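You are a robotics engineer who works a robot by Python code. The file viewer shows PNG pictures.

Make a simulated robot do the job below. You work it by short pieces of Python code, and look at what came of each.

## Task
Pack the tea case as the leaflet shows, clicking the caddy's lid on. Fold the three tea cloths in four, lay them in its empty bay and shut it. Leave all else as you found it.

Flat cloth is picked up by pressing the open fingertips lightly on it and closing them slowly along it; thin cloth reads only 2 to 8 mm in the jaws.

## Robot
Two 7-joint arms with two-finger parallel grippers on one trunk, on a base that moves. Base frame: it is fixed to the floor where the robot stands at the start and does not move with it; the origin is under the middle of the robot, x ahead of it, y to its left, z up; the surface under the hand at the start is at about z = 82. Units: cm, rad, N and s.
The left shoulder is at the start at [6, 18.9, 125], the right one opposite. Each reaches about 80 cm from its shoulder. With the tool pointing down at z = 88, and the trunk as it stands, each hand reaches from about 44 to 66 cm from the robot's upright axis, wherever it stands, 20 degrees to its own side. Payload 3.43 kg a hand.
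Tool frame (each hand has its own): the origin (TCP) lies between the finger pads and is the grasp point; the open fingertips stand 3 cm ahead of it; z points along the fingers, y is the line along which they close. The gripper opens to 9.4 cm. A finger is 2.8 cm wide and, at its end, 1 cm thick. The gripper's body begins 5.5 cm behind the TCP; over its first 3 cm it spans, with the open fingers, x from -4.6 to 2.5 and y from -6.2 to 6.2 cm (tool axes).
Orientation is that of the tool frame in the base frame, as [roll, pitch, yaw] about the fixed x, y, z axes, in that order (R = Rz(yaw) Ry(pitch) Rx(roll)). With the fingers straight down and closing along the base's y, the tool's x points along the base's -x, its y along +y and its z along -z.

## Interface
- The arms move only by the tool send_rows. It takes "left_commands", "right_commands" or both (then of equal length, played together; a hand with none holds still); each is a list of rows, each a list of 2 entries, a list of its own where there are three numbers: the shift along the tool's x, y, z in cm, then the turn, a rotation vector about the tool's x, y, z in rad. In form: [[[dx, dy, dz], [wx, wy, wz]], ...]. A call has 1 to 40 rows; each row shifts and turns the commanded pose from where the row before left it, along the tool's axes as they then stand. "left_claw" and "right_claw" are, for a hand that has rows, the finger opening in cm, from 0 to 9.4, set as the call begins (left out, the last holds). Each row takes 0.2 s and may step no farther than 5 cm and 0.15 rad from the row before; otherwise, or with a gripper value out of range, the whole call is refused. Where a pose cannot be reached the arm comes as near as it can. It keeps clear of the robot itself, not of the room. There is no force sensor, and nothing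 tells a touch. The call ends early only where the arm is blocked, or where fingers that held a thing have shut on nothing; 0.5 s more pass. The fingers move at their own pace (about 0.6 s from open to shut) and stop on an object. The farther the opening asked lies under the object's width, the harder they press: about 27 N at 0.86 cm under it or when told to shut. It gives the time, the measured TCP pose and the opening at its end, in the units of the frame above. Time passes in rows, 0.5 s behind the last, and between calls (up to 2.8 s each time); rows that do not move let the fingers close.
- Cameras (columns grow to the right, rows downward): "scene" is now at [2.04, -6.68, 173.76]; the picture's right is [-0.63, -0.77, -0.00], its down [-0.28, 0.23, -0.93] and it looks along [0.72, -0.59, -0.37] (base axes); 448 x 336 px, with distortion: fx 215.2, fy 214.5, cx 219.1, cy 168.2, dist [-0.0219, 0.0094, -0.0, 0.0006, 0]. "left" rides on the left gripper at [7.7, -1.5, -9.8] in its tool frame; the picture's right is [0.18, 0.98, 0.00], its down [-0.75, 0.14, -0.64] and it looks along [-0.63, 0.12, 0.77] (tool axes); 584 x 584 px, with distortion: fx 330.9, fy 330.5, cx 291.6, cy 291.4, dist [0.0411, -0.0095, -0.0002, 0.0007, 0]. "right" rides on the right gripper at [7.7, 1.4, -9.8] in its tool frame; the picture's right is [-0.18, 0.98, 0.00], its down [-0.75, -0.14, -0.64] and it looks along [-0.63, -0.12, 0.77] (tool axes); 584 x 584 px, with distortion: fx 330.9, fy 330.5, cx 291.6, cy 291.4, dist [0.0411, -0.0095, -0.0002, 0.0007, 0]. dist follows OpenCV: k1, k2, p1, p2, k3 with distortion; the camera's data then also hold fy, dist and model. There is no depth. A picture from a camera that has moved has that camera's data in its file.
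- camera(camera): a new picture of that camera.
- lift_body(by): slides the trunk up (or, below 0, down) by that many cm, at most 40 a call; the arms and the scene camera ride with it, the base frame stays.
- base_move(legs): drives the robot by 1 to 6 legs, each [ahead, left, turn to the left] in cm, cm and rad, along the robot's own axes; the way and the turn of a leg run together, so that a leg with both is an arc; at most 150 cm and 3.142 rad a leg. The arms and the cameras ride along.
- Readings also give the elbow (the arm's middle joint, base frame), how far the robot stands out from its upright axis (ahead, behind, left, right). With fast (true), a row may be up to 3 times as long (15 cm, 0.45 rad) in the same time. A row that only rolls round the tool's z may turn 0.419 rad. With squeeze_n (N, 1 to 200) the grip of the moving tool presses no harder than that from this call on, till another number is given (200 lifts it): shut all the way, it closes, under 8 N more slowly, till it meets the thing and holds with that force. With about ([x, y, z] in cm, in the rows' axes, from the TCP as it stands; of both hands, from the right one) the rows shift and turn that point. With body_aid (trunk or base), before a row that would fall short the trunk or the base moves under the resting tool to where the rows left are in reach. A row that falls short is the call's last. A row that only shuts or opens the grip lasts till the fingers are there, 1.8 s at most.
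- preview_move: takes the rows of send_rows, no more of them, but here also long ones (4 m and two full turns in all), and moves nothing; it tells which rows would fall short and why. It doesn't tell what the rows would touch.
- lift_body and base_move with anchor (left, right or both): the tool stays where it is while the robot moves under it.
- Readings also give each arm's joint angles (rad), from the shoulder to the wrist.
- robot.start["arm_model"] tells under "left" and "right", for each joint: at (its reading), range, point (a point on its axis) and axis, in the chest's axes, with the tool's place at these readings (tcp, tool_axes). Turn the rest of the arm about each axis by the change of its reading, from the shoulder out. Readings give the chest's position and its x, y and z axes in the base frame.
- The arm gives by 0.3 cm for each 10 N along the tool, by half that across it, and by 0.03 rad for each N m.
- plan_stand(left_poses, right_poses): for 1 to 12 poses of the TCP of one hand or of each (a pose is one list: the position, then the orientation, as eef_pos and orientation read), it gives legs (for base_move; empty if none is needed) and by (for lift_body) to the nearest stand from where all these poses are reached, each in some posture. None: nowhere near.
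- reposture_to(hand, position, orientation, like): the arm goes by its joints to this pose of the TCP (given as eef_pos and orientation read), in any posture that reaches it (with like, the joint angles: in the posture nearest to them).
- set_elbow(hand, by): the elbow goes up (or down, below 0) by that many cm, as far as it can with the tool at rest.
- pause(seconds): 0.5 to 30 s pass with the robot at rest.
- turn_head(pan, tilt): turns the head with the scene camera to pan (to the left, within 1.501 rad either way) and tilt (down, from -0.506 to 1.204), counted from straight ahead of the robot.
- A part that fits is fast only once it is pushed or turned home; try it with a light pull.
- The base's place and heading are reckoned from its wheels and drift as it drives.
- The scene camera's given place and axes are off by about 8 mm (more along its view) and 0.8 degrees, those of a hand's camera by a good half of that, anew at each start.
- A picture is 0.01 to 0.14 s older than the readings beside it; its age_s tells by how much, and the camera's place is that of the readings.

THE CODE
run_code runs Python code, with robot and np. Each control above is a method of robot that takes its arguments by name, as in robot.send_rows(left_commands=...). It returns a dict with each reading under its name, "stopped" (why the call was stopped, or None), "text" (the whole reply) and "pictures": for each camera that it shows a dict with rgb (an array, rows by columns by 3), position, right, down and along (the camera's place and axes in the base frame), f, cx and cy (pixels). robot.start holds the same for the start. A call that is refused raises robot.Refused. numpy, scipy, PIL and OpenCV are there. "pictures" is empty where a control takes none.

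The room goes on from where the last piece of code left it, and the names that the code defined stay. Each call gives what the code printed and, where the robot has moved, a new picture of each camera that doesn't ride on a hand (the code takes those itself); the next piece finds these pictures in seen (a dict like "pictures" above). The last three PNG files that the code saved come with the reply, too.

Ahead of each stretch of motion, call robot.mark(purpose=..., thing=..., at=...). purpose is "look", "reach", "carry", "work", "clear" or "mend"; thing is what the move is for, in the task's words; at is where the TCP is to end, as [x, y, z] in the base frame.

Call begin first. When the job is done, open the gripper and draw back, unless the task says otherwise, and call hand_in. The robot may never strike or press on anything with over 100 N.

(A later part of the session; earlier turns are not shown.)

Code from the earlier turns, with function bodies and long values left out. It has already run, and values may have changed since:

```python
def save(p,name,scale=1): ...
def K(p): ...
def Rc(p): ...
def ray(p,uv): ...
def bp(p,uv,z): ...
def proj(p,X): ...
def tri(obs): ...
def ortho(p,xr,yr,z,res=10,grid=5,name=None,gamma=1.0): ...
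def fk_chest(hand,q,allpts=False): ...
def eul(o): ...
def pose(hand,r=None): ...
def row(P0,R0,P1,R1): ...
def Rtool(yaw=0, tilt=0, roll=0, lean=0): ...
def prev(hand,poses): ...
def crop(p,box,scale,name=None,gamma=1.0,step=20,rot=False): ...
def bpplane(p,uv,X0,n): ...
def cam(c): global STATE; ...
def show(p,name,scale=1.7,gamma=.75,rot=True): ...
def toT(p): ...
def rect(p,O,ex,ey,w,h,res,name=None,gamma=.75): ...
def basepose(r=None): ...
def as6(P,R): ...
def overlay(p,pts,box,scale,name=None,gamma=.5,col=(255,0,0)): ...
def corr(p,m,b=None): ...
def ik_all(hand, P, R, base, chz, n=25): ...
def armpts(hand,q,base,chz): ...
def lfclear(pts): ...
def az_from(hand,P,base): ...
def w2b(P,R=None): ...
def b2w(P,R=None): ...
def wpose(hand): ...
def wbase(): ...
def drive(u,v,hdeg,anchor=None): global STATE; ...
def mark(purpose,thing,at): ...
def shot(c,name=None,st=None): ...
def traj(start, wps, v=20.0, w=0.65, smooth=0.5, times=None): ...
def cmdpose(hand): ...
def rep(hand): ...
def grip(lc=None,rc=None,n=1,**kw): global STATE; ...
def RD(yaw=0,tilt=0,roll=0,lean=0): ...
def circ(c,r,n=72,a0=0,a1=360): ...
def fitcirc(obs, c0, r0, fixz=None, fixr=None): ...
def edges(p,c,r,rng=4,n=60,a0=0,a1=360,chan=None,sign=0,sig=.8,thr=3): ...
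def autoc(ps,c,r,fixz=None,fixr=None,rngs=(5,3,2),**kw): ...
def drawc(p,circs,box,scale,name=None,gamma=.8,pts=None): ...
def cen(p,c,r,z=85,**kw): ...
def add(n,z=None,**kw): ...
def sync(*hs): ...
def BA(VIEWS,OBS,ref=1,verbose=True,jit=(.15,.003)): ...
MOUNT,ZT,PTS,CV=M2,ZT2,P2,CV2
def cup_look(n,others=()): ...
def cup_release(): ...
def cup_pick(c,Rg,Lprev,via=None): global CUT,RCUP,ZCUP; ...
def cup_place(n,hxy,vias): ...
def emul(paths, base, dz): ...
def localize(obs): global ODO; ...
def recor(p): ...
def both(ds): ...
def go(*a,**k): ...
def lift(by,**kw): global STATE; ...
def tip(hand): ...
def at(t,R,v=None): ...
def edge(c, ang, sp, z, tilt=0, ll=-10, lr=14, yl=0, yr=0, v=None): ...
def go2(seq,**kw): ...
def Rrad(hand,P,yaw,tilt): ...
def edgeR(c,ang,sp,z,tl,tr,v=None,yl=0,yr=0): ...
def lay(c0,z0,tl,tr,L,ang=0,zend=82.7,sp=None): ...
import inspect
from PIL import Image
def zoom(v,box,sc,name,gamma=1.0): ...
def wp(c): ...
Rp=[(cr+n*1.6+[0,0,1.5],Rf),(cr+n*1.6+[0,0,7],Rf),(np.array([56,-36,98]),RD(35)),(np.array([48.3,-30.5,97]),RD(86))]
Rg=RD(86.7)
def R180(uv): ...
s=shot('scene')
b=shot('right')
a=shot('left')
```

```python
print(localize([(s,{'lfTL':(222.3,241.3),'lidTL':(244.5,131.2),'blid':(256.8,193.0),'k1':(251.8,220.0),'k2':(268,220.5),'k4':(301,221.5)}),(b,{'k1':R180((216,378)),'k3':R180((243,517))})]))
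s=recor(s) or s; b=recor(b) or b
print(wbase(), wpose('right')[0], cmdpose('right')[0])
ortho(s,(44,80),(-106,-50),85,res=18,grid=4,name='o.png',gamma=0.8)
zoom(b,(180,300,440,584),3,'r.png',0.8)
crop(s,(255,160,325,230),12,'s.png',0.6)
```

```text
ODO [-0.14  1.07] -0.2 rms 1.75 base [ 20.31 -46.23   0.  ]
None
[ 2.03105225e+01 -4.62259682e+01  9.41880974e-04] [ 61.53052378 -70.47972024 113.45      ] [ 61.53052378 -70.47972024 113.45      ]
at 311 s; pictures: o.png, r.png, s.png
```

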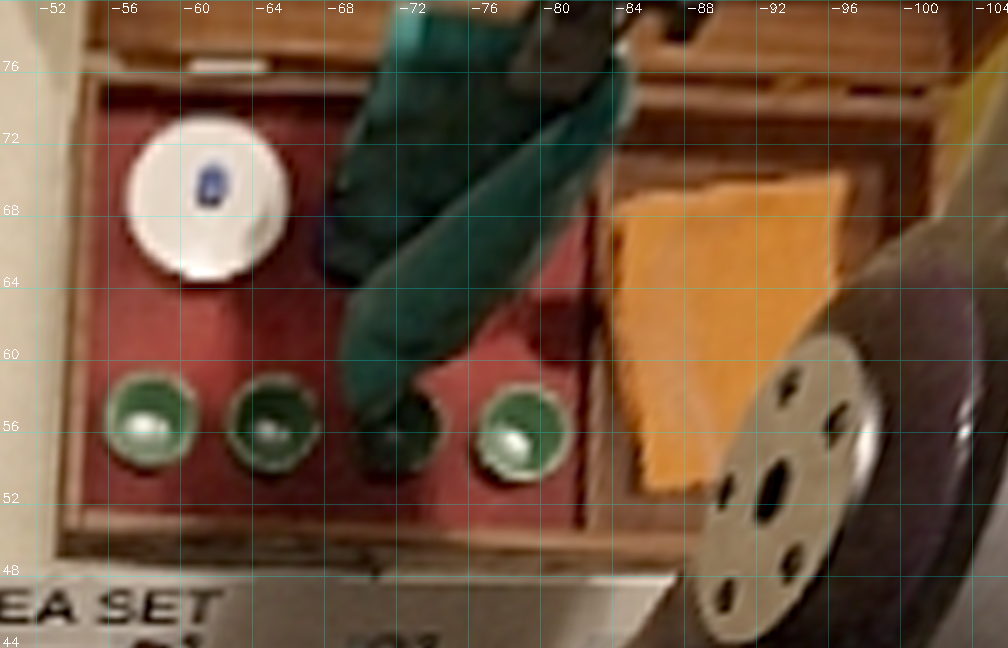

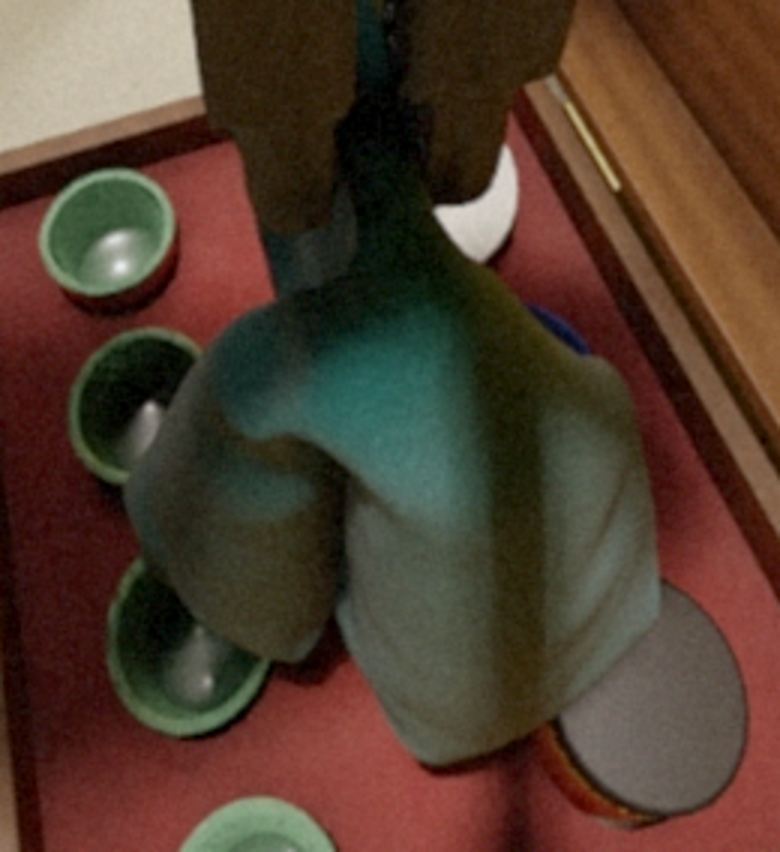

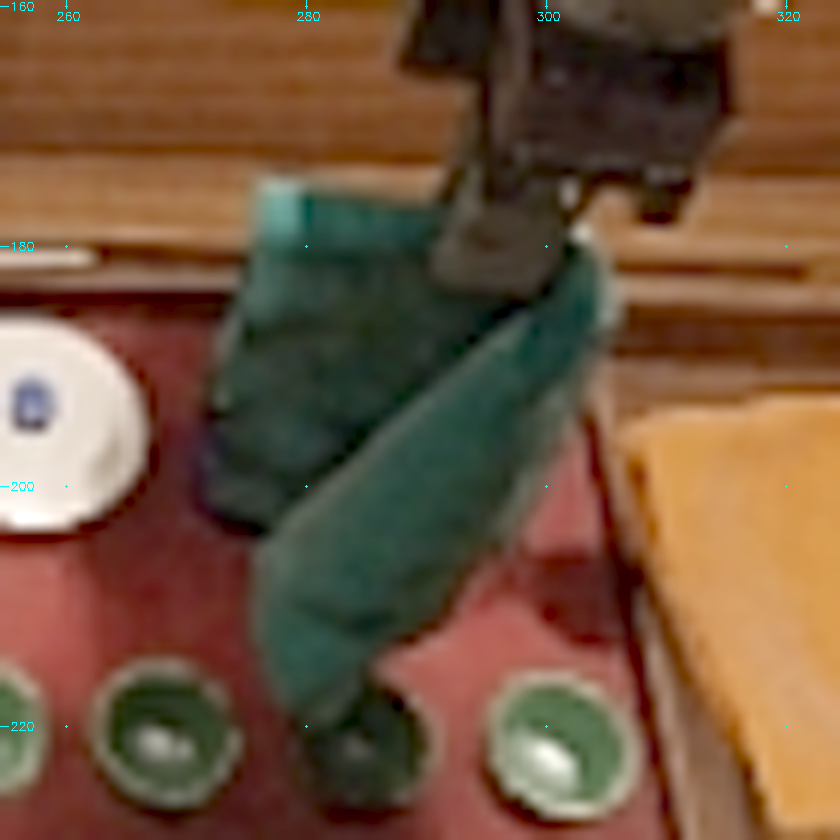

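```python
import cv2
polyS=np.array([(276,174.5),(291,176),(303,178.5),(306,184),(304,192),(299,203),(293,211),(286,214.5),(284,219),(279,219),(275.5,212),(276,204),(271.5,201),(272,191),(275,182)])
polyR=np.array([(300,200),(330,330),(327,370),(345,392),(372,416),(387,422),(397,450),(400,503),(365,538),(323,556),(305,525),(294,505),(281,521),(258,514),(232,490),(222,462),(238,425),(262,402),(272,398),(266,376),(245,330),(230,200)])
us=np.arange(50,73,0.25); vs=np.arange(-82,-60,0.25)
U,V=np.meshgrid(us,vs,indexing='ij')
from matplotlib.path import Path
```

```text
Traceback (most recent call last):
  File "code115", line 6, in <module>
    from matplotlib.path import Path
ModuleNotFoundError: No module named 'matplotlib'
at 311 s; pictures: none, as the robot has not moved
```

```python
def inpoly(poly,pts,sc=8):
    m=np.zeros((600*sc,600*sc),np.uint8); cv2.fillPoly(m,[(poly*sc).astype(np.int32)],1)
    p=np.clip((pts*sc).astype(int),0,600*sc-1); return m[p[:,1],p[:,0]]>0
tiles=[]
for z in (108,105,102,99,96,93.5):
    P=np.stack([U.ravel(),V.ravel(),np.full(U.size,z)],1)
    ps=np.array(proj(s,P)).reshape(-1,2); pr_=583-np.array(proj(b,P)).reshape(-1,2)
    A=inpoly(polyS,ps).reshape(U.shape); B=inpoly(polyR,pr_).reshape(U.shape)
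    im=np.zeros(U.shape+(3,),np.uint8); im[A]=(90,0,0); im[B]=(0,0,120); im[A&B]=(0,220,200)
    im=cv2.resize(im[::-1,::-1].copy(),None,fx=4,fy=4,interpolation=cv2.INTER_NEAREST)
    for u in range(50,73,2): cv2.line(im,(0,int((72.75-u)*16)),(400,int((72.75-u)*16)),(70,70,70),1); cv2.putText(im,str(u),(0,int((72.75-u)*16)),0,0.35,(255,255,255))
    for v in range(-82,-60,2): cv2.line(im,(int((-60.25-v)*16),0),(int((-60.25-v)*16),400),(70,70,70),1); cv2.putText(im,str(-v),(int((-60.25-v)*16),10),0,0.35,(255,255,255))
    cv2.putText(im,'z%g'%z,(280,350),0,0.6,(255,255,0)); cv2.circle(im,(int((-60.25+70.5)*16),int((72.75-61.5)*16)),4,(255,255,0),-1)
    tiles.append(im)
Image.fromarray(np.vstack([np.hstack(tiles[:3]),np.hstack(tiles[3:])])).save('o.png')
```

```text
at 311 s; pictures: o.png
```

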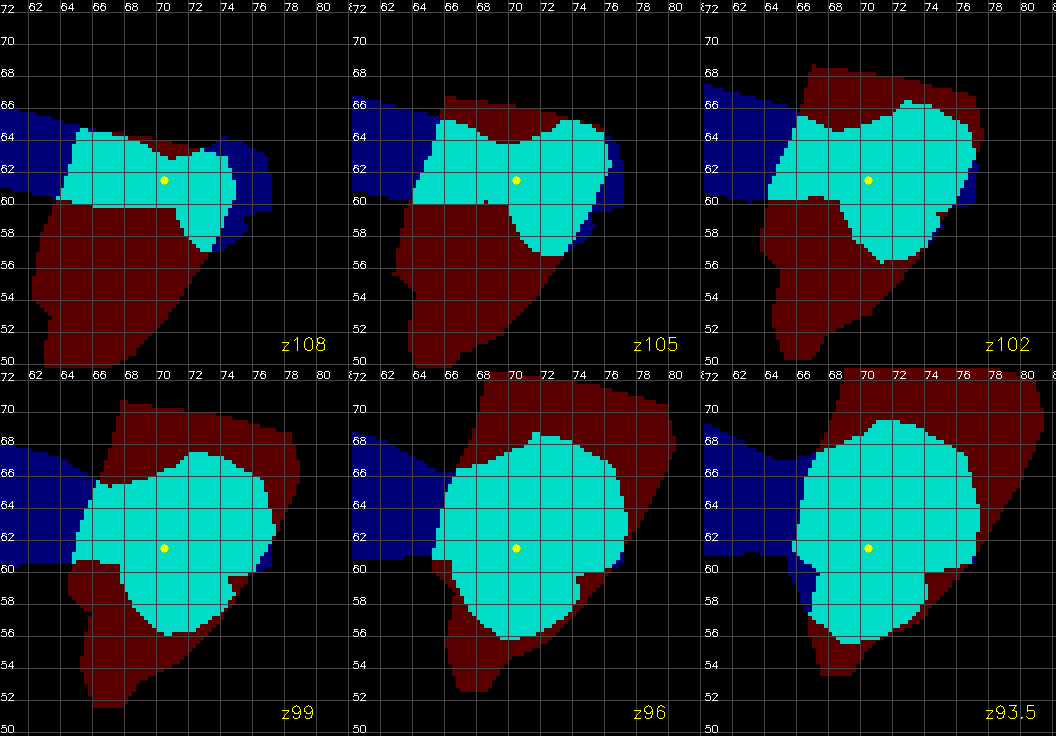

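```python
Rb=RD(88)
P1=[(np.array([59.5,-83,113.3]),RD(84),14),(np.array([58,-94,111]),Rb,10),(np.array([57.8,-97.3,108.5]),Rb,7),(np.array([57.8,-97.3,105.0]),Rb,5)]
P2=[(np.array([56,-92.5,103.3]),Rb),(np.array([53.2,-89.7,102.3]),Rb)]
P3=[(np.array(p),Rb) for p in ([55,-89.9,100],[59.5,-90.4,97.2],[64.3,-90.7,93.6],[67.8,-90.9,90],[69.8,-91,88.0])]
print(go(right=P1+P2+P3,v=8,dry=True))
mark('carry','teal tea cloth: into the empty bay',P1[-1][0])
r=go(right=P1)
rep('right')
b=shot('right'); show(b,'r.png',1.5,0.8)
s=shot('scene'); crop(s,(270,150,380,260),8,'s.png',0.7)
```

```text
PREVIEW 39 rows: every row is in reach
False
right at [ 57.68 -97.18 105.09] err [-0.12  0.12  0.09] rot [ 0.   0.2 -0. ] grip 1.1 q [ 0.8   0.72  0.34  1.47 -0.    0.61 -2.34] elb [ 45. -84. 146.] chest z 129.1 t 315.7
right at [ 57.68 -97.18 105.09] err [-0.12  0.12  0.09] rot [ 0.   0.2 -0. ] grip 1.1 q [ 0.8   0.72  0.34  1.47 -0.    0.61 -2.34] elb [ 45. -84. 146.] chest z 129.1 t 315.7
at 316 s; pictures: scene, r.png, s.png
```

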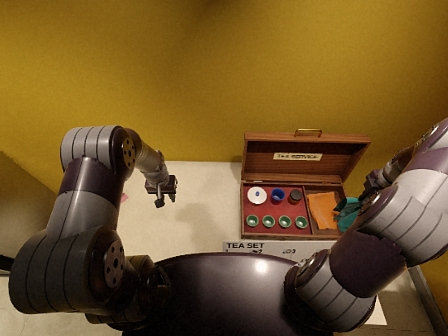

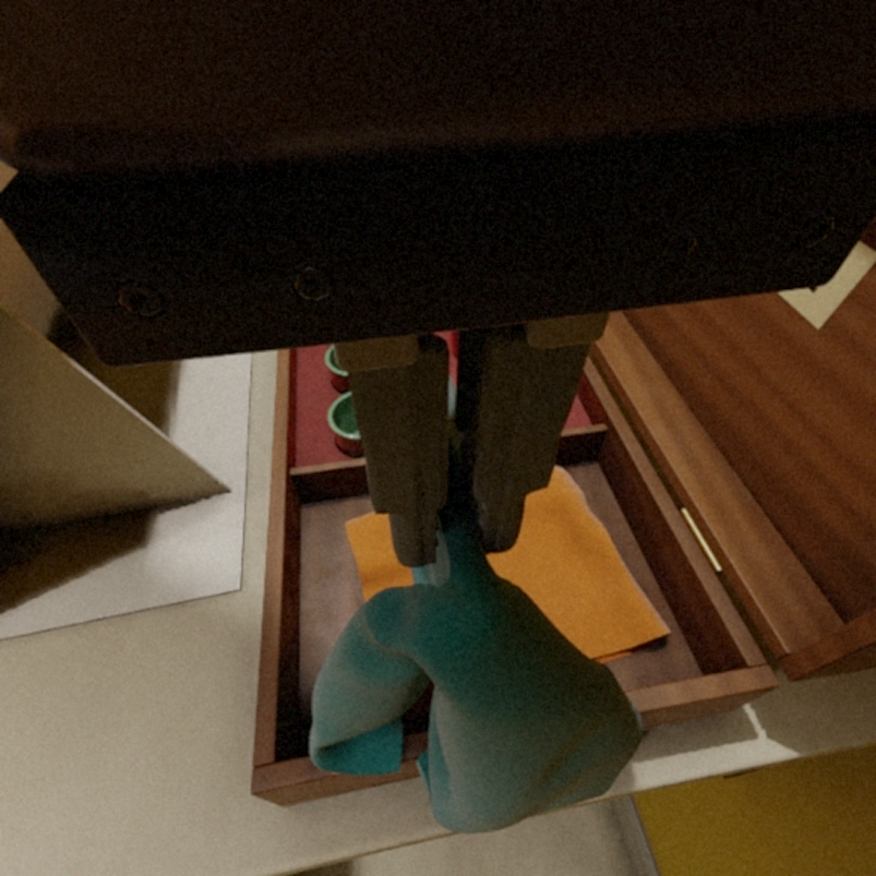

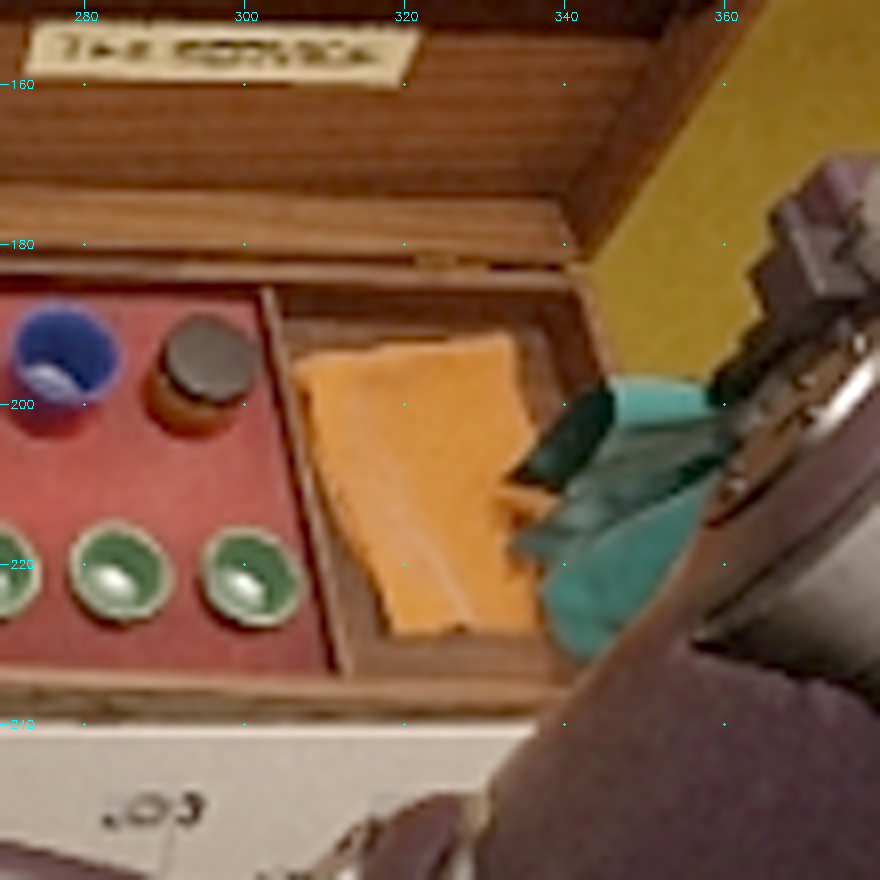

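```python
P2=[(np.array([56,-92.5,104.0]),Rb),(np.array([53,-89.8,102.8]),Rb)]
mark('carry','teal tea cloth: into the empty bay',P2[-1][0])
r=go(right=P2,v=6)
rep('right')
b=shot('right'); show(b,'r.png',1.5,0.8)
s=shot('scene'); crop(s,(270,150,380,260),8,'s.png',0.7)
```

```text
right at [ 52.98 -89.73 102.87] err [-0.02  0.07  0.07] rot [ 0.   0.2 -0. ] grip 1.1 q [ 0.75  0.54  0.5   1.76 -0.    0.34 -2.28] elb [ 44. -81. 148.] chest z 129.1 t 318.3
right at [ 52.98 -89.73 102.87] err [-0.02  0.07  0.07] rot [ 0.   0.2 -0. ] grip 1.1 q [ 0.75  0.54  0.5   1.76 -0.    0.34 -2.28] elb [ 44. -81. 148.] chest z 129.1 t 318.3
at 319 s; pictures: scene, r.png, s.png
```

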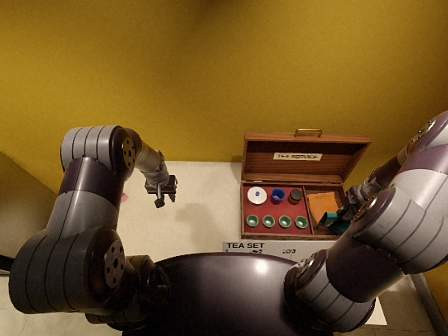

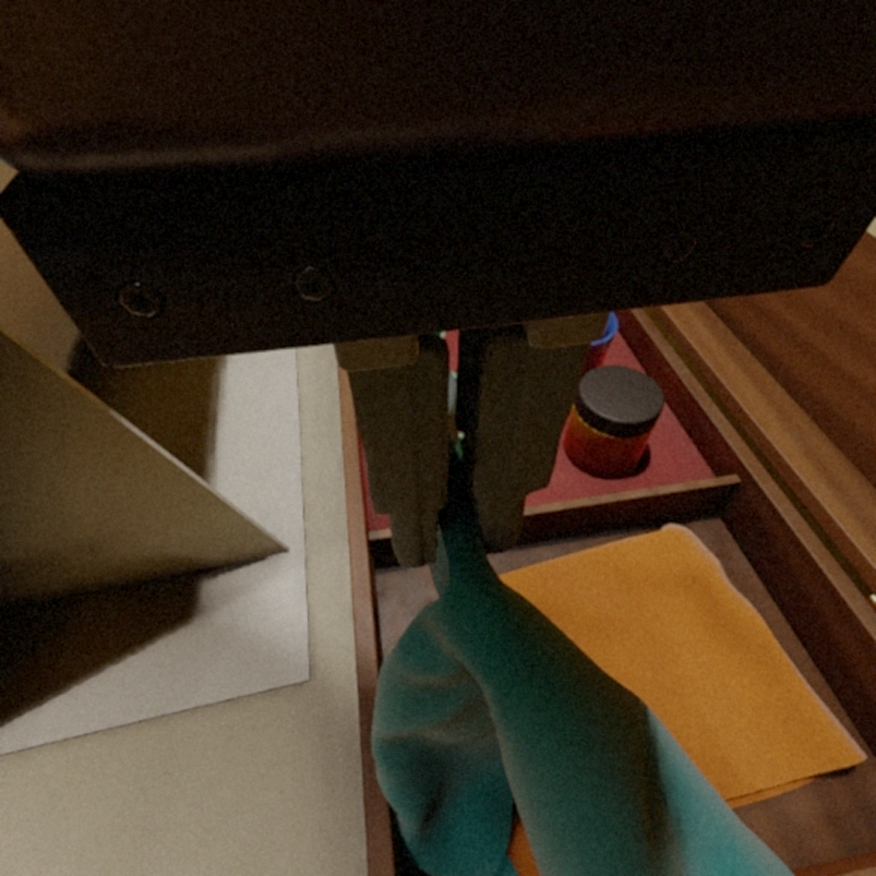

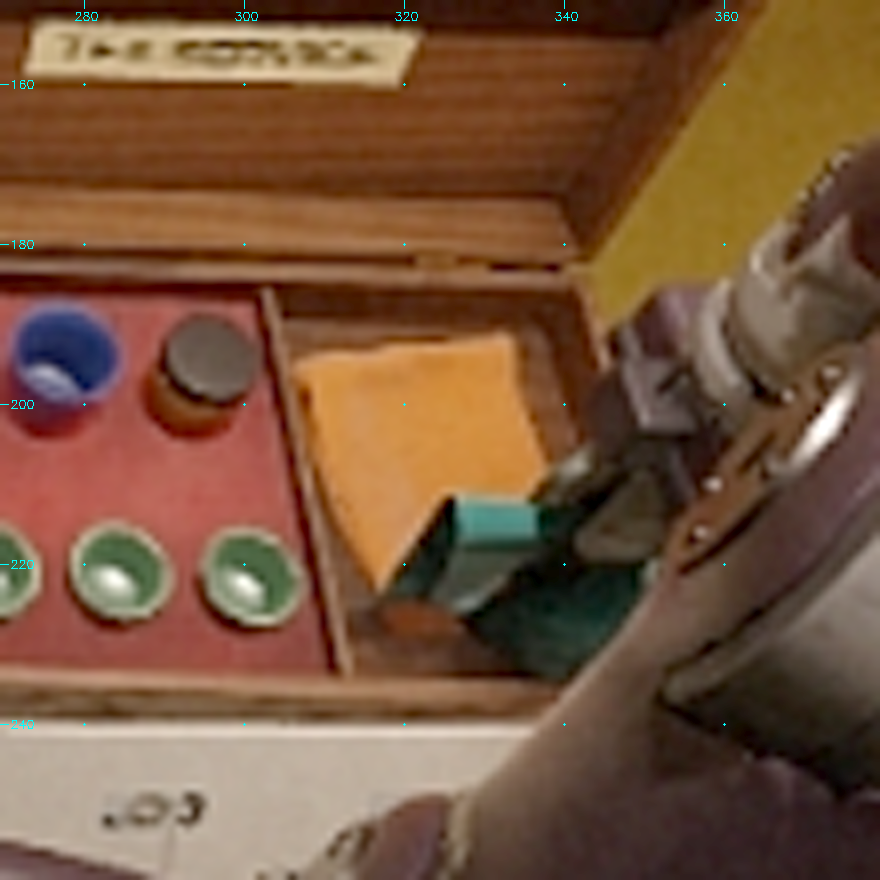

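```python
for uv in ((527,583),(431,468),(358,583),(340,540),(248,495),(280,580)):
    print(uv,[np.round(bp(b,R180(uv),z),1).tolist() for z in (84.3,87.7,91,95)])
zoom(b,(220,330,584,584),3,'r.png',0.6)
crop(s,(305,195,360,245),16,'s.png',0.5,step=5)
for uv in ((316.5,224),(325,226.5),(326,212),(327,228),(338,234)):
    print(uv,[np.round(bp(s,uv,z),1).tolist() for z in (84.3,87.7,91,100)])
```

```text
(527, 583) [[65.5, -100.3, 84.3], [63.8, -99.9, 87.7], [62.1, -99.5, 91.0], [60.1, -99.0, 95.0]]
(431, 468) [[62.7, -93.2, 84.3], [61.3, -93.6, 87.7], [60.0, -94.1, 91.0], [58.4, -94.6, 95.0]]
(358, 583) [[55.1, -98.1, 84.3], [54.7, -98.0, 87.7], [54.2, -97.9, 91.0], [53.7, -97.7, 95.0]]
(340, 540) [[54.7, -95.9, 84.3], [54.2, -96.0, 87.7], [53.9, -96.1, 91.0], [53.4, -96.3, 95.0]]
(248, 495) [[48.9, -92.0, 84.3], [49.2, -92.6, 87.7], [49.5, -93.2, 91.0], [49.8, -93.9, 95.0]]
(280, 580) [[50.3, -97.0, 84.3], [50.4, -97.0, 87.7], [50.5, -97.0, 91.0], [50.7, -97.0, 95.0]]
(316.5, 224) [[55.1, -85.7, 84.3], [53.8, -84.1, 87.7], [52.6, -82.6, 91.0], [49.3, -78.6, 100.0]]
(325, 226.5) [[54.0, -88.9, 84.3], [52.7, -87.3, 87.7], [51.6, -85.7, 91.0], [48.3, -81.3, 100.0]]
(326, 212) [[60.5, -91.2, 84.3], [59.0, -89.5, 87.7], [57.6, -87.8, 91.0], [53.7, -83.1, 100.0]]
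(327, 228) [[53.3, -89.6, 84.3], [52.1, -87.9, 87.7], [51.0, -86.3, 91.0], [47.8, -81.8, 100.0]]
(338, 234) [[50.7, -93.4, 84.3], [49.6, -91.6, 87.7], [48.6, -89.8, 91.0], [45.7, -85.0, 100.0]]
at 319 s; pictures: r.png, s.png
```

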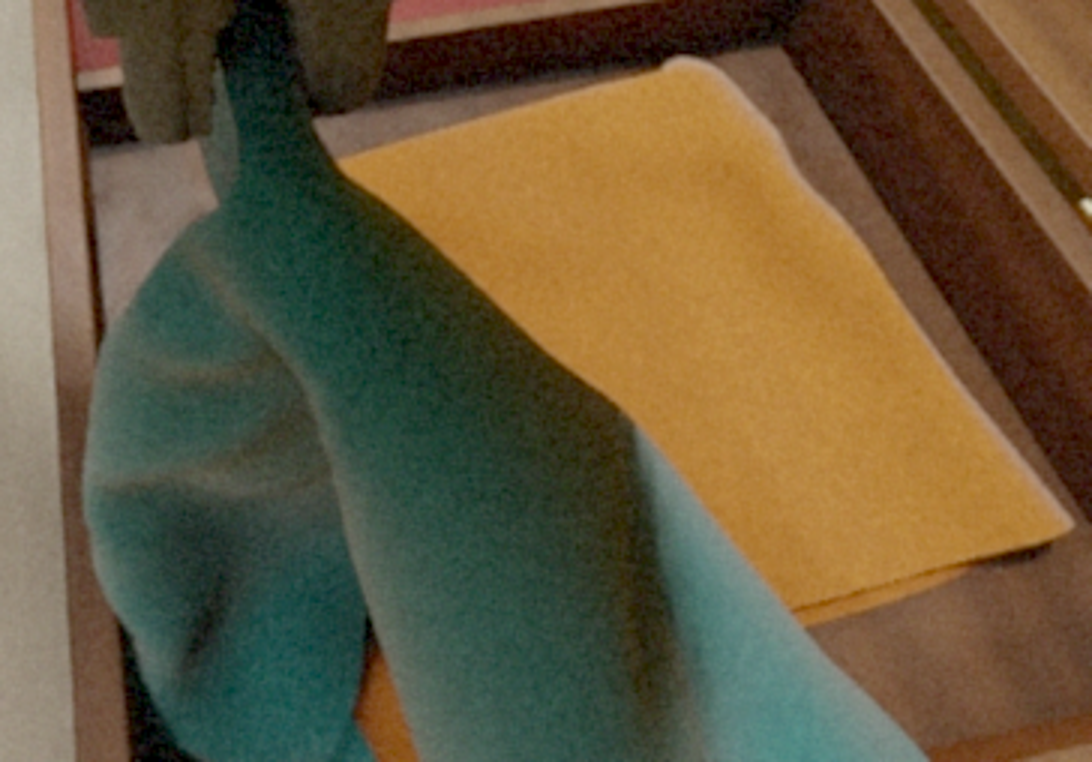

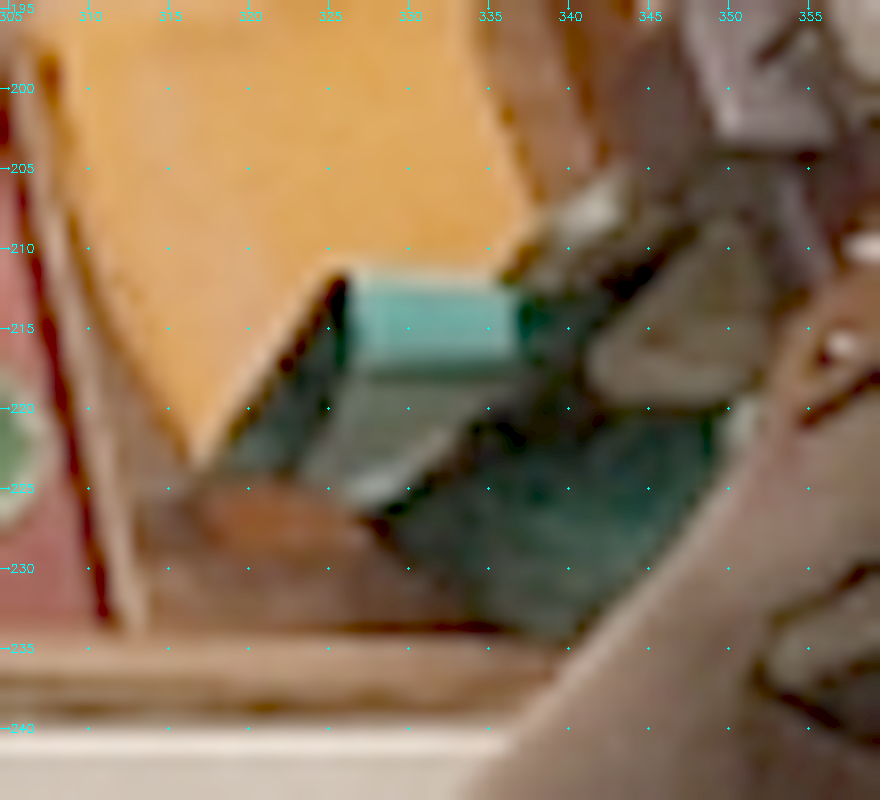

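```python
Pm=[(np.array([55,-89.8,110]),Rb),(np.array([56,-88,118]),Rb)]
print(go(right=Pm,v=10,dry=True))
Pm2=Pm+[(np.array([56,-62,119]),RD(88))]
print(go(right=Pm2,v=10,dry=True))
print(go(right=Pm2+[(np.array([56,-40,118]),RD(88))],v=10,dry=True))
```

```text
PREVIEW 11 rows: every row is in reach
False
PREVIEW 24 rows: every row is in reach
False
PREVIEW 35 rows: every row is in reach
False
at 319 s; pictures: scene
```

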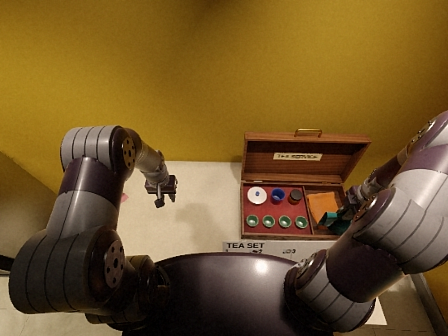

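```python
mark('mend','teal tea cloth: lift it out, a layer hangs loose',[56,-72,119])
r=go(right=[(np.array([55,-89.8,110]),Rb,10),(np.array([56,-87,118.5]),Rb,10),(np.array([56,-72,119.5]),Rb,12)])
rep('right')
b=shot('right'); show(b,'r.png',1.5,0.8)
s=shot('scene'); crop(s,(260,150,360,260),8,'s.png',0.6)
```

```text
right at [ 55.91 -71.84 119.56] err [-0.09  0.16  0.06] rot [0.2 0.1 0. ] grip 1.1 q [ 0.23  0.03  0.36  2.05  0.    0.71 -1.77] elb [ 36. -67. 158.] chest z 129.1 t 322.8
right at [ 55.91 -71.84 119.56] err [-0.09  0.16  0.06] rot [0.2 0.1 0. ] grip 1.1 q [ 0.23  0.03  0.36  2.05  0.    0.71 -1.77] elb [ 36. -67. 158.] chest z 129.1 t 322.8
at 325 s; pictures: scene, r.png, s.png
```

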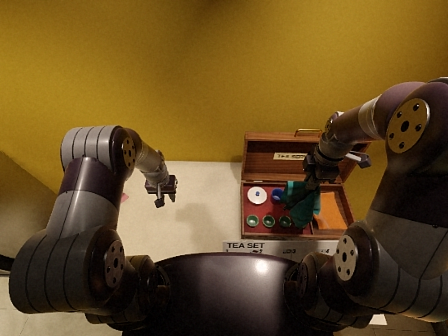

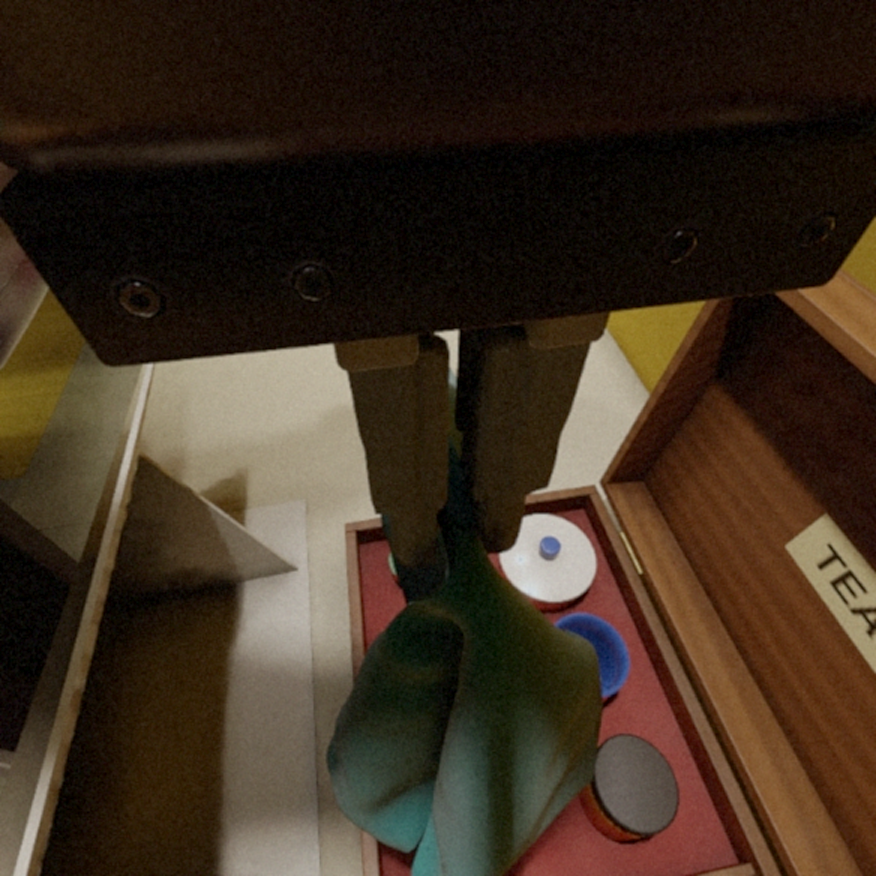

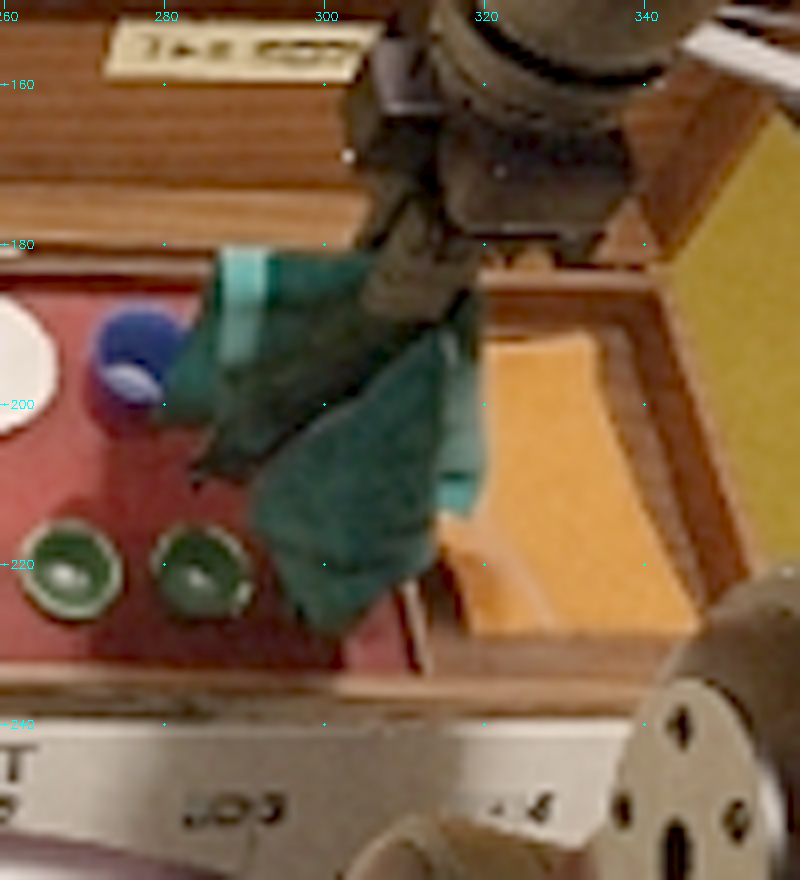

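```python
tp=np.array([55.9,-71.84,117.8])
for a_ in ((300,228),(291,214),(314,218),(283,209),(279,201),(318,213)):
    print('scene',a_)
    for z in (105,102,99,96,93):
        P=bp(s,a_,z); print('   ',np.round(P,1),'dist %.1f'%np.linalg.norm(P-tp),'R px',np.round((583-np.array(proj(b,P)).ravel())*1.5))
```

```text
scene (300, 228)
    [ 46.1 -70.6 105. ] dist 16.2 R px [226. 672.]
    [ 47.2 -71.7 102. ] dist 18.1 R px [267. 708.]
    [ 48.2 -72.8  99. ] dist 20.3 R px [303. 740.]
    [ 49.3 -73.9  96. ] dist 22.9 R px [334. 768.]
    [ 50.3 -75.   93. ] dist 25.6 R px [362. 793.]
scene (291, 214)
    [ 50.9 -68.6 105. ] dist 14.1 R px [331. 606.]
    [ 52.2 -69.7 102. ] dist 16.4 R px [366. 641.]
    [ 53.5 -70.7  99. ] dist 19.0 R px [396. 672.]
    [ 54.7 -71.7  96. ] dist 21.8 R px [423. 700.]
    [ 56.  -72.7  93. ] dist 24.8 R px [447. 724.]
scene (314, 218)
    [ 49.5 -76.  105. ] dist 14.9 R px [306. 795.]
    [ 50.7 -77.3 102. ] dist 17.5 R px [351. 834.]
    [ 51.9 -78.6  99. ] dist 20.4 R px [389. 867.]
    [ 53.1 -80.   96. ] dist 23.4 R px [422. 896.]
    [ 54.3 -81.3  93. ] dist 26.6 R px [452. 922.]
scene (283, 209)
    [ 52.8 -66.3 105. ] dist 14.3 R px [362. 555.]
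    [ 54.1 -67.2 102. ] dist 16.6 R px [394. 589.]
    [ 55.4 -68.1  99. ] dist 19.2 R px [422. 620.]
    [ 56.8 -69.   96. ] dist 22.0 R px [447. 646.]
    [ 58.1 -69.9  93. ] dist 25.0 R px [469. 670.]
scene (279, 201)
    [ 55.8 -65.4 105. ] dist 14.3 R px [415. 530.]
    [ 57.2 -66.3 102. ] dist 16.8 R px [445. 564.]
    [ 58.7 -67.1  99. ] dist 19.6 R px [471. 593.]
    [ 60.2 -68.   96. ] dist 22.5 R px [494. 619.]
    [ 61.7 -68.9  93. ] dist 25.6 R px [514. 643.]
scene (318, 213)
    [ 51.2 -77.7 105. ] dist 14.8 R px [356. 841.]
    [ 52.5 -79.2 102. ] dist 17.7 R px [400. 880.]
    [ 53.8 -80.6  99. ] dist 20.8 R px [439. 914.]
    [ 55.1 -82.   96. ] dist 24.1 R px [473. 943.]
    [ 56.3 -83.4  93. ] dist 27.4 R px [503. 969.]
at 325 s; pictures: none, as the robot has not moved
```

```python
from scipy.spatial.transform import Rotation as Rot
def RL(t,yaw=90):  # left hand, closing across, pointing down-right by t
    return Rot.from_euler('z',yaw-90,degrees=True).as_matrix()@Rot.from_euler('x',-t,degrees=True).as_matrix()@RD(90)
print(np.round(RL(60),2))
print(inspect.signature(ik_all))
print(cmdpose('left'))
for t,yaw in ((60,90),(55,100),(50,110),(45,90)):
    Lp=[(np.array([54,-20,105]),RL(t/2,yaw/2+5)),(np.array([52,-24,103]),RL(t,yaw)),(np.array([53.5,-39.5,99]),RL(t,yaw))]
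    print(t,yaw,go(left=Lp,v=12,dry=True))
am=robot.start['arm_model']['left']
print(am.keys() if isinstance(am,dict) else type(am))
print(am)
```

```text
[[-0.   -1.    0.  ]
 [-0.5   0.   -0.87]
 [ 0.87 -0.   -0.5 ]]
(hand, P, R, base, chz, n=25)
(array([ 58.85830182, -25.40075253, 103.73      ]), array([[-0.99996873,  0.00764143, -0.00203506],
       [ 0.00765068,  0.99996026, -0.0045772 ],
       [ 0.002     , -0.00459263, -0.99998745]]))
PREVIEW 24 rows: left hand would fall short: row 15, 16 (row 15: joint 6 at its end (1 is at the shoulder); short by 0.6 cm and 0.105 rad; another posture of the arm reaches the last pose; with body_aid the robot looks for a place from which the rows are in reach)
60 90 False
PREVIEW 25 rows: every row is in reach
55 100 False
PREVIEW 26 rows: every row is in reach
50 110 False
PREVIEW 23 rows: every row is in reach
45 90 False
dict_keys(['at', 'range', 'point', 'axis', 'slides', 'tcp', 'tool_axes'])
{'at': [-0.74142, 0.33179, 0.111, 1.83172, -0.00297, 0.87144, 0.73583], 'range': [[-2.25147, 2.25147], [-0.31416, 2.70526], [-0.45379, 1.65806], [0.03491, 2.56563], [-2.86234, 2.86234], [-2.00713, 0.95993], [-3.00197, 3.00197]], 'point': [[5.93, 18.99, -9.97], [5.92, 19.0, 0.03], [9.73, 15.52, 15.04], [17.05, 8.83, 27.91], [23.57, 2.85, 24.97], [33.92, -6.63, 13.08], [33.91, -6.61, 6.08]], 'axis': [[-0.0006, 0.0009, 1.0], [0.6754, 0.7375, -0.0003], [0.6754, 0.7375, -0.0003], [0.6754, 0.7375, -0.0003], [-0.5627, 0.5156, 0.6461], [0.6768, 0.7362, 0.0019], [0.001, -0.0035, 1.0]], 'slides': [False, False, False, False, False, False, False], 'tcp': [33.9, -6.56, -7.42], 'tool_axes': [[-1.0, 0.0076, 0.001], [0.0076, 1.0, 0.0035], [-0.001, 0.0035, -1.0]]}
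at 325 s; pictures: scene
```

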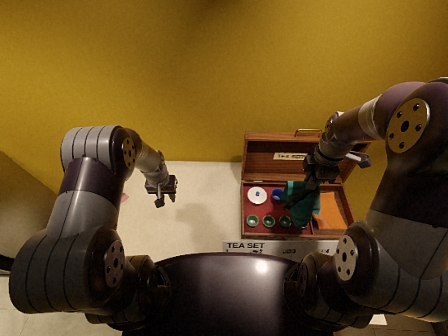

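```python
sync(['left'])
RLg=RL(50,95)
Lp=[(np.array([56,-22,105.5]),RL(25,50)),(np.array([53,-25,104]),RLg)]
Rp=[(np.array([57,-52,119.5]),Rb),(np.array([57,-44,113.5]),Rb)]
mark('mend','teal tea cloth: back over the table to spread it again',Rp[-1][0])
r=go(left=Lp,right=Rp,v=11,lc=2.6)
rep('left');rep('right')
a=shot('left'); show(a,'l.png',1.5,0.8)
b=shot('right'); show(b,'r.png',1,0.8)
s=shot('scene'); crop(s,(160,150,260,260),8,'s.png',0.6)
```

```text
Traceback (most recent call last):
  File "code124", line 1, in <module>
    sync(['left'])
    ~~~~^^^^^^^^^^
  File "code31", line 3, in sync
    for h in (hs or ('left','right')): CMD.pop(h,None)
                                       ~~~~~~~^^^^^^^^
TypeError: unhashable type: 'list'
at 325 s; pictures: none, as the robot has not moved
```

```python
sync('left')
RLg=RL(50,95)
Lp=[(np.array([56,-22,105.5]),RL(25,50)),(np.array([53,-25,104]),RLg)]
Rp=[(np.array([57,-52,119.5]),Rb),(np.array([57,-44,113.5]),Rb)]
mark('mend','teal tea cloth: back over the table to spread it again',Rp[-1][0])
r=go(left=Lp,right=Rp,v=11,lc=2.6)
rep('left');rep('right')
a=shot('left'); show(a,'l.png',1.5,0.8)
b=shot('right'); show(b,'r.png',1,0.8)
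s=shot('scene'); crop(s,(160,150,260,260),8,'s.png',0.6)
```

```text
left at [ 53.03 -25.   103.99] err [ 0.03  0.   -0.01] rot [ 0.1 -0.1 -0. ] grip 2.57 q [0.62 0.46 0.9  1.64 0.94 0.95 0.15] elb [ 46. -14. 144.] chest z 129.39 t 329.7
right at [ 56.89 -43.86 113.45] err [-0.11  0.14 -0.05] rot [ 0.   0.2 -0. ] grip 1.1 q [-0.61  0.26  0.52  1.72  0.    0.64 -0.93] elb [ 41. -55. 154.] chest z 129.39 t 329.7
left at [ 53.03 -25.   103.99] err [ 0.03  0.   -0.01] rot [ 0.1 -0.1 -0. ] grip 2.57 q [0.62 0.46 0.9  1.64 0.94 0.95 0.15] elb [ 46. -14. 144.] chest z 129.39 t 329.7
right at [ 56.89 -43.86 113.45] err [-0.11  0.14 -0.05] rot [ 0.   0.2 -0. ] grip 1.1 q [-0.61  0.26  0.52  1.72  0.    0.64 -0.93] elb [ 41. -55. 154.] chest z 129.39 t 329.7
at 330 s; pictures: scene, l.png, r.png, s.png
```

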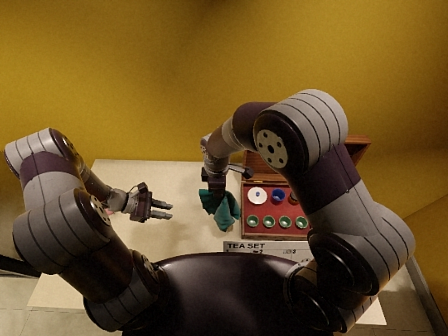

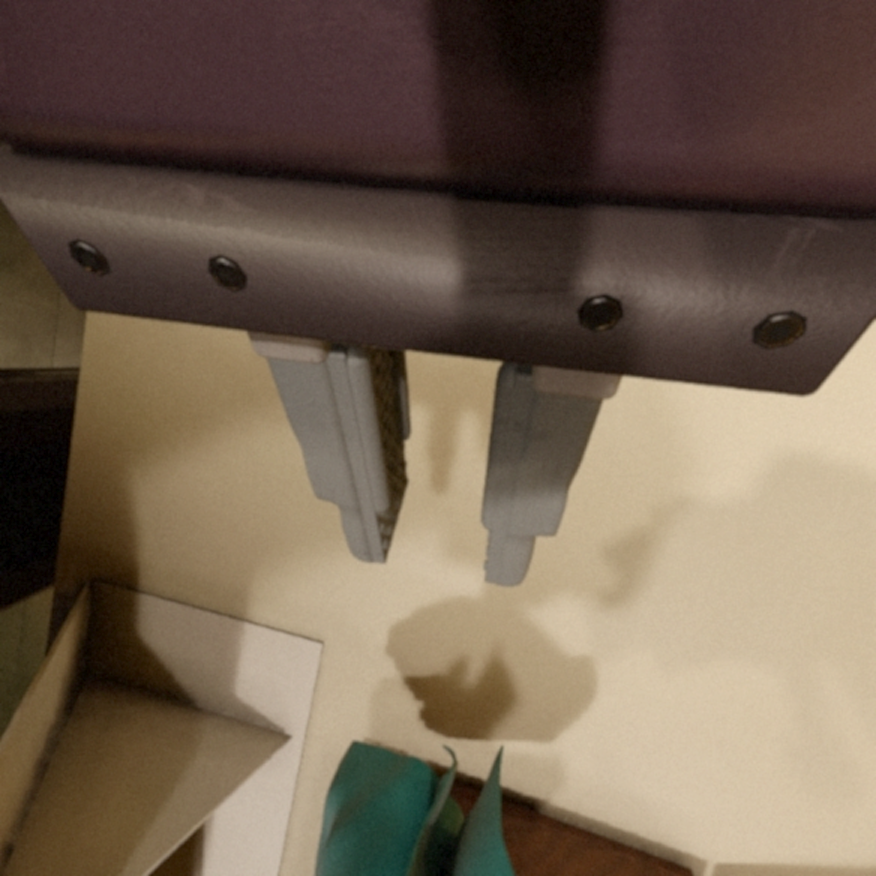

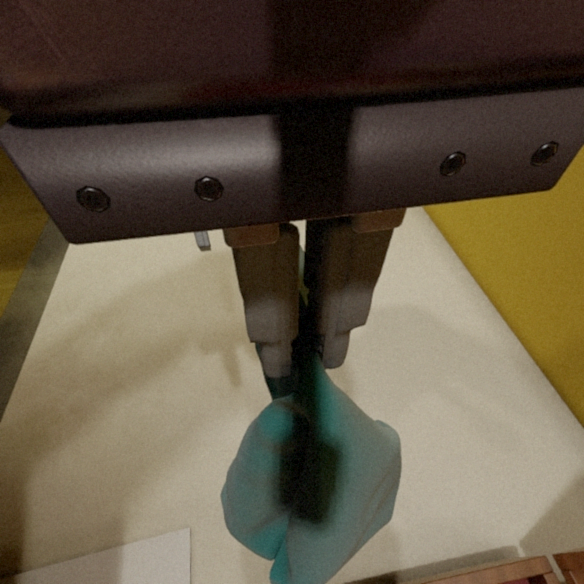

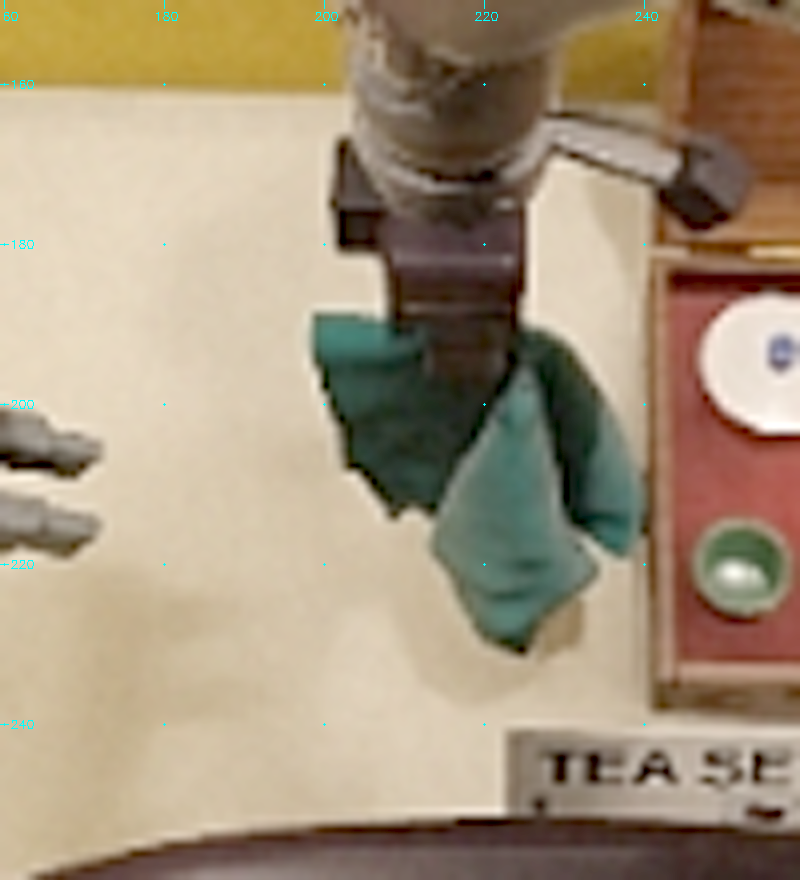

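```python
zoom(a,(200,470,380,584),6,'l.png',0.7)
crop(s,(192,184,244,236),16,'s.png',0.6,step=5)
A=tri([(a,R180((296.3,497.7))),(s,(208.5,214.3))]); B=tri([(a,R180((334,497.7))),(s,(202.5,207.5))])
print(A,B)
tp=np.array([56.9,-43.86,111.7]); print(np.linalg.norm(A[0]-tp),np.linalg.norm(B[0]-tp))
print(tri([(a,R180((236,494))),(s,(224,231))]))
```

```text
(array([ 55.24276459, -40.21109035,  94.94356983]), [1.549766931765484, 0.27250414209590623]) (array([ 57.39691993, -37.93911057,  96.5896216 ]), [0.9272054523954764, 0.14906947906237702])
17.22901398798445 16.236606679132
(array([ 50.31297828, -46.12873969,  89.86754701]), [1.999430637956503, 0.45339647154986706])
at 330 s; pictures: l.png, s.png
```

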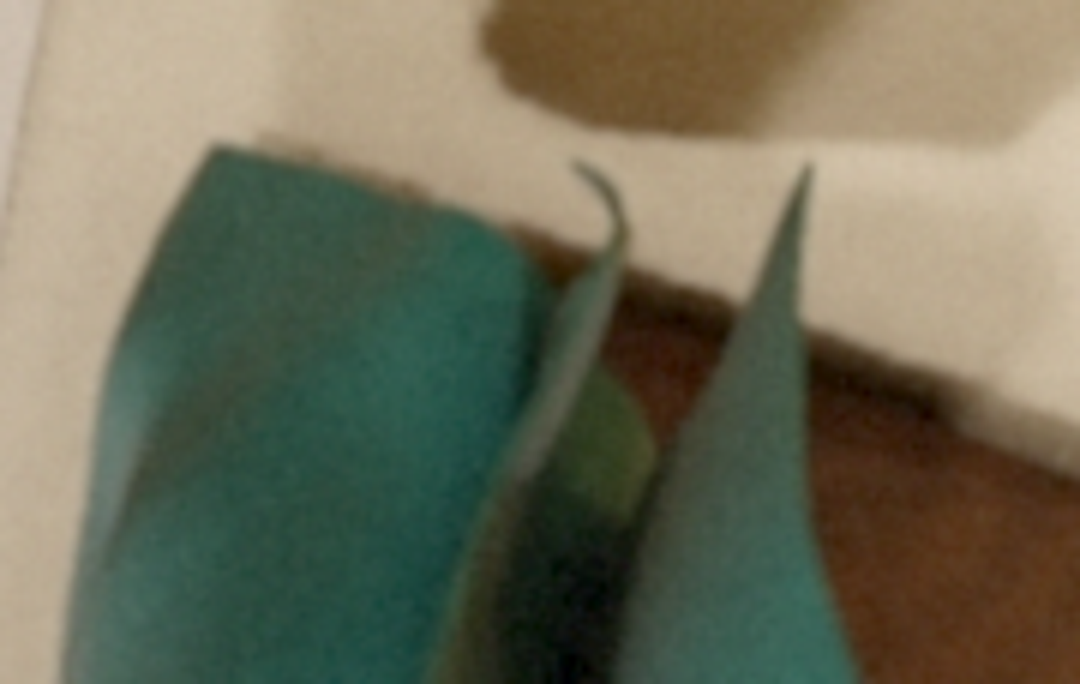

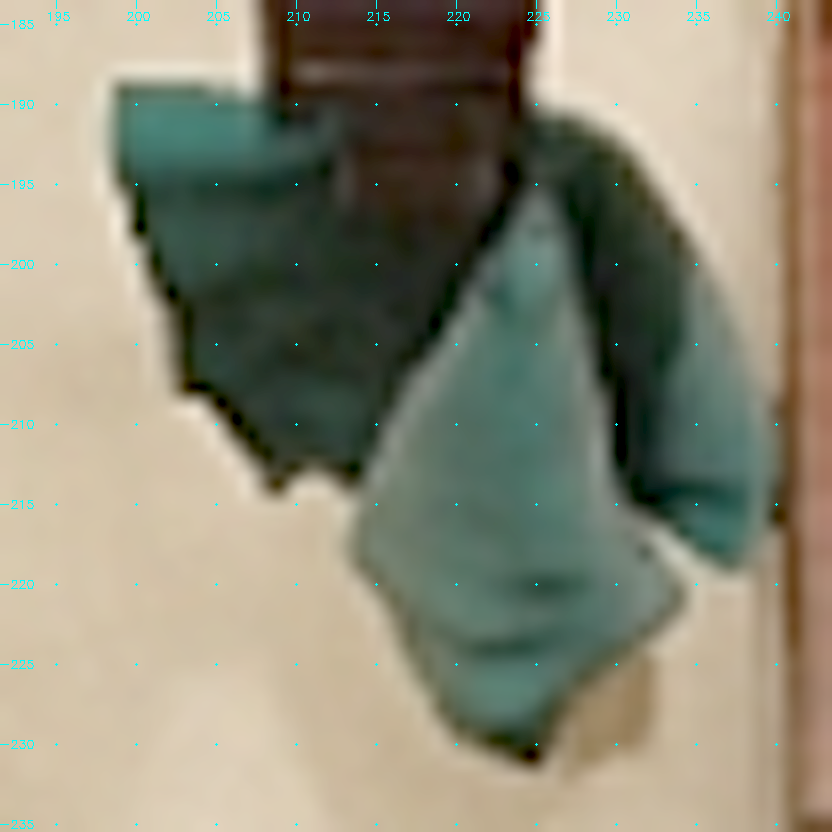

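```python
for uv in ((296.3,497.7),(304.5,508),(297,525),(286,548),(275,575),(334,498),(324,520),(313,543),(304,575)):
    print(uv,[np.round(bpplane(a,R180(uv),np.array([0,v,0]),np.array([0,1,0])),1).tolist() for v in (-38,-39.5,-41)])
RLg=RL(48,95)
tipA=np.array([55.2,-41.7,95.7]); pA=tipA-3*RLg[:,2]; pre=pA-7.5*RLg[:,2]
print(pA,pre)
print(go(left=[(pre,RLg),(pA,RLg)],v=8,dry=True))
mark('mend','teal tea cloth: take its hanging corner',pA)
r=go(left=[(pre,RLg)],v=10,lc=2.2)
rep('left')
a=shot('left'); show(a,'l.png',1.5,0.8)
s=shot('scene'); crop(s,(180,184,244,236),14,'s.png',0.6,step=5)
```

```text
(296.3, 497.7) [[55.0, -38.0, 97.4], [55.1, -39.5, 95.7], [55.2, -41.0, 94.0]]
(304.5, 508) [[55.6, -38.0, 98.0], [55.7, -39.5, 96.3], [55.9, -41.0, 94.6]]
(297, 525) [[55.3, -38.0, 99.3], [55.4, -39.5, 97.7], [55.6, -41.0, 96.2]]
(286, 548) [[54.9, -38.0, 100.8], [55.0, -39.5, 99.4], [55.1, -41.0, 98.0]]
(275, 575) [[54.6, -38.0, 102.2], [54.7, -39.5, 101.0], [54.8, -41.0, 99.7]]
(334, 498) [[57.4, -38.0, 96.5], [57.7, -39.5, 94.7], [58.0, -41.0, 92.9]]
(324, 520) [[56.8, -38.0, 98.4], [57.1, -39.5, 96.7], [57.3, -41.0, 95.1]]
(313, 543) [[56.3, -38.0, 100.0], [56.5, -39.5, 98.5], [56.7, -41.0, 97.1]]
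(304, 575) [[56.0, -38.0, 101.8], [56.2, -39.5, 100.5], [56.4, -41.0, 99.2]]
[ 55.00569198 -39.47904919  97.70739182] [ 54.51992194 -33.92667218 102.72587137]
PREVIEW 13 rows: every row is in reach
False
left at [ 54.44 -33.95 102.71] err [-0.08 -0.02 -0.02] rot [-0.1  0.1  0. ] grip 2.18 q [0.31 0.4  1.   1.67 1.29 0.86 0.09] elb [ 48. -20. 143.] chest z 129.39 t 332.0
left at [ 54.44 -33.95 102.71] err [-0.08 -0.02 -0.02] rot [-0.1  0.1  0. ] grip 2.18 q [0.31 0.4  1.   1.67 1.29 0.86 0.09] elb [ 48. -20. 143.] chest z 129.39 t 332.0
at 332 s; pictures: scene, l.png, s.png
```

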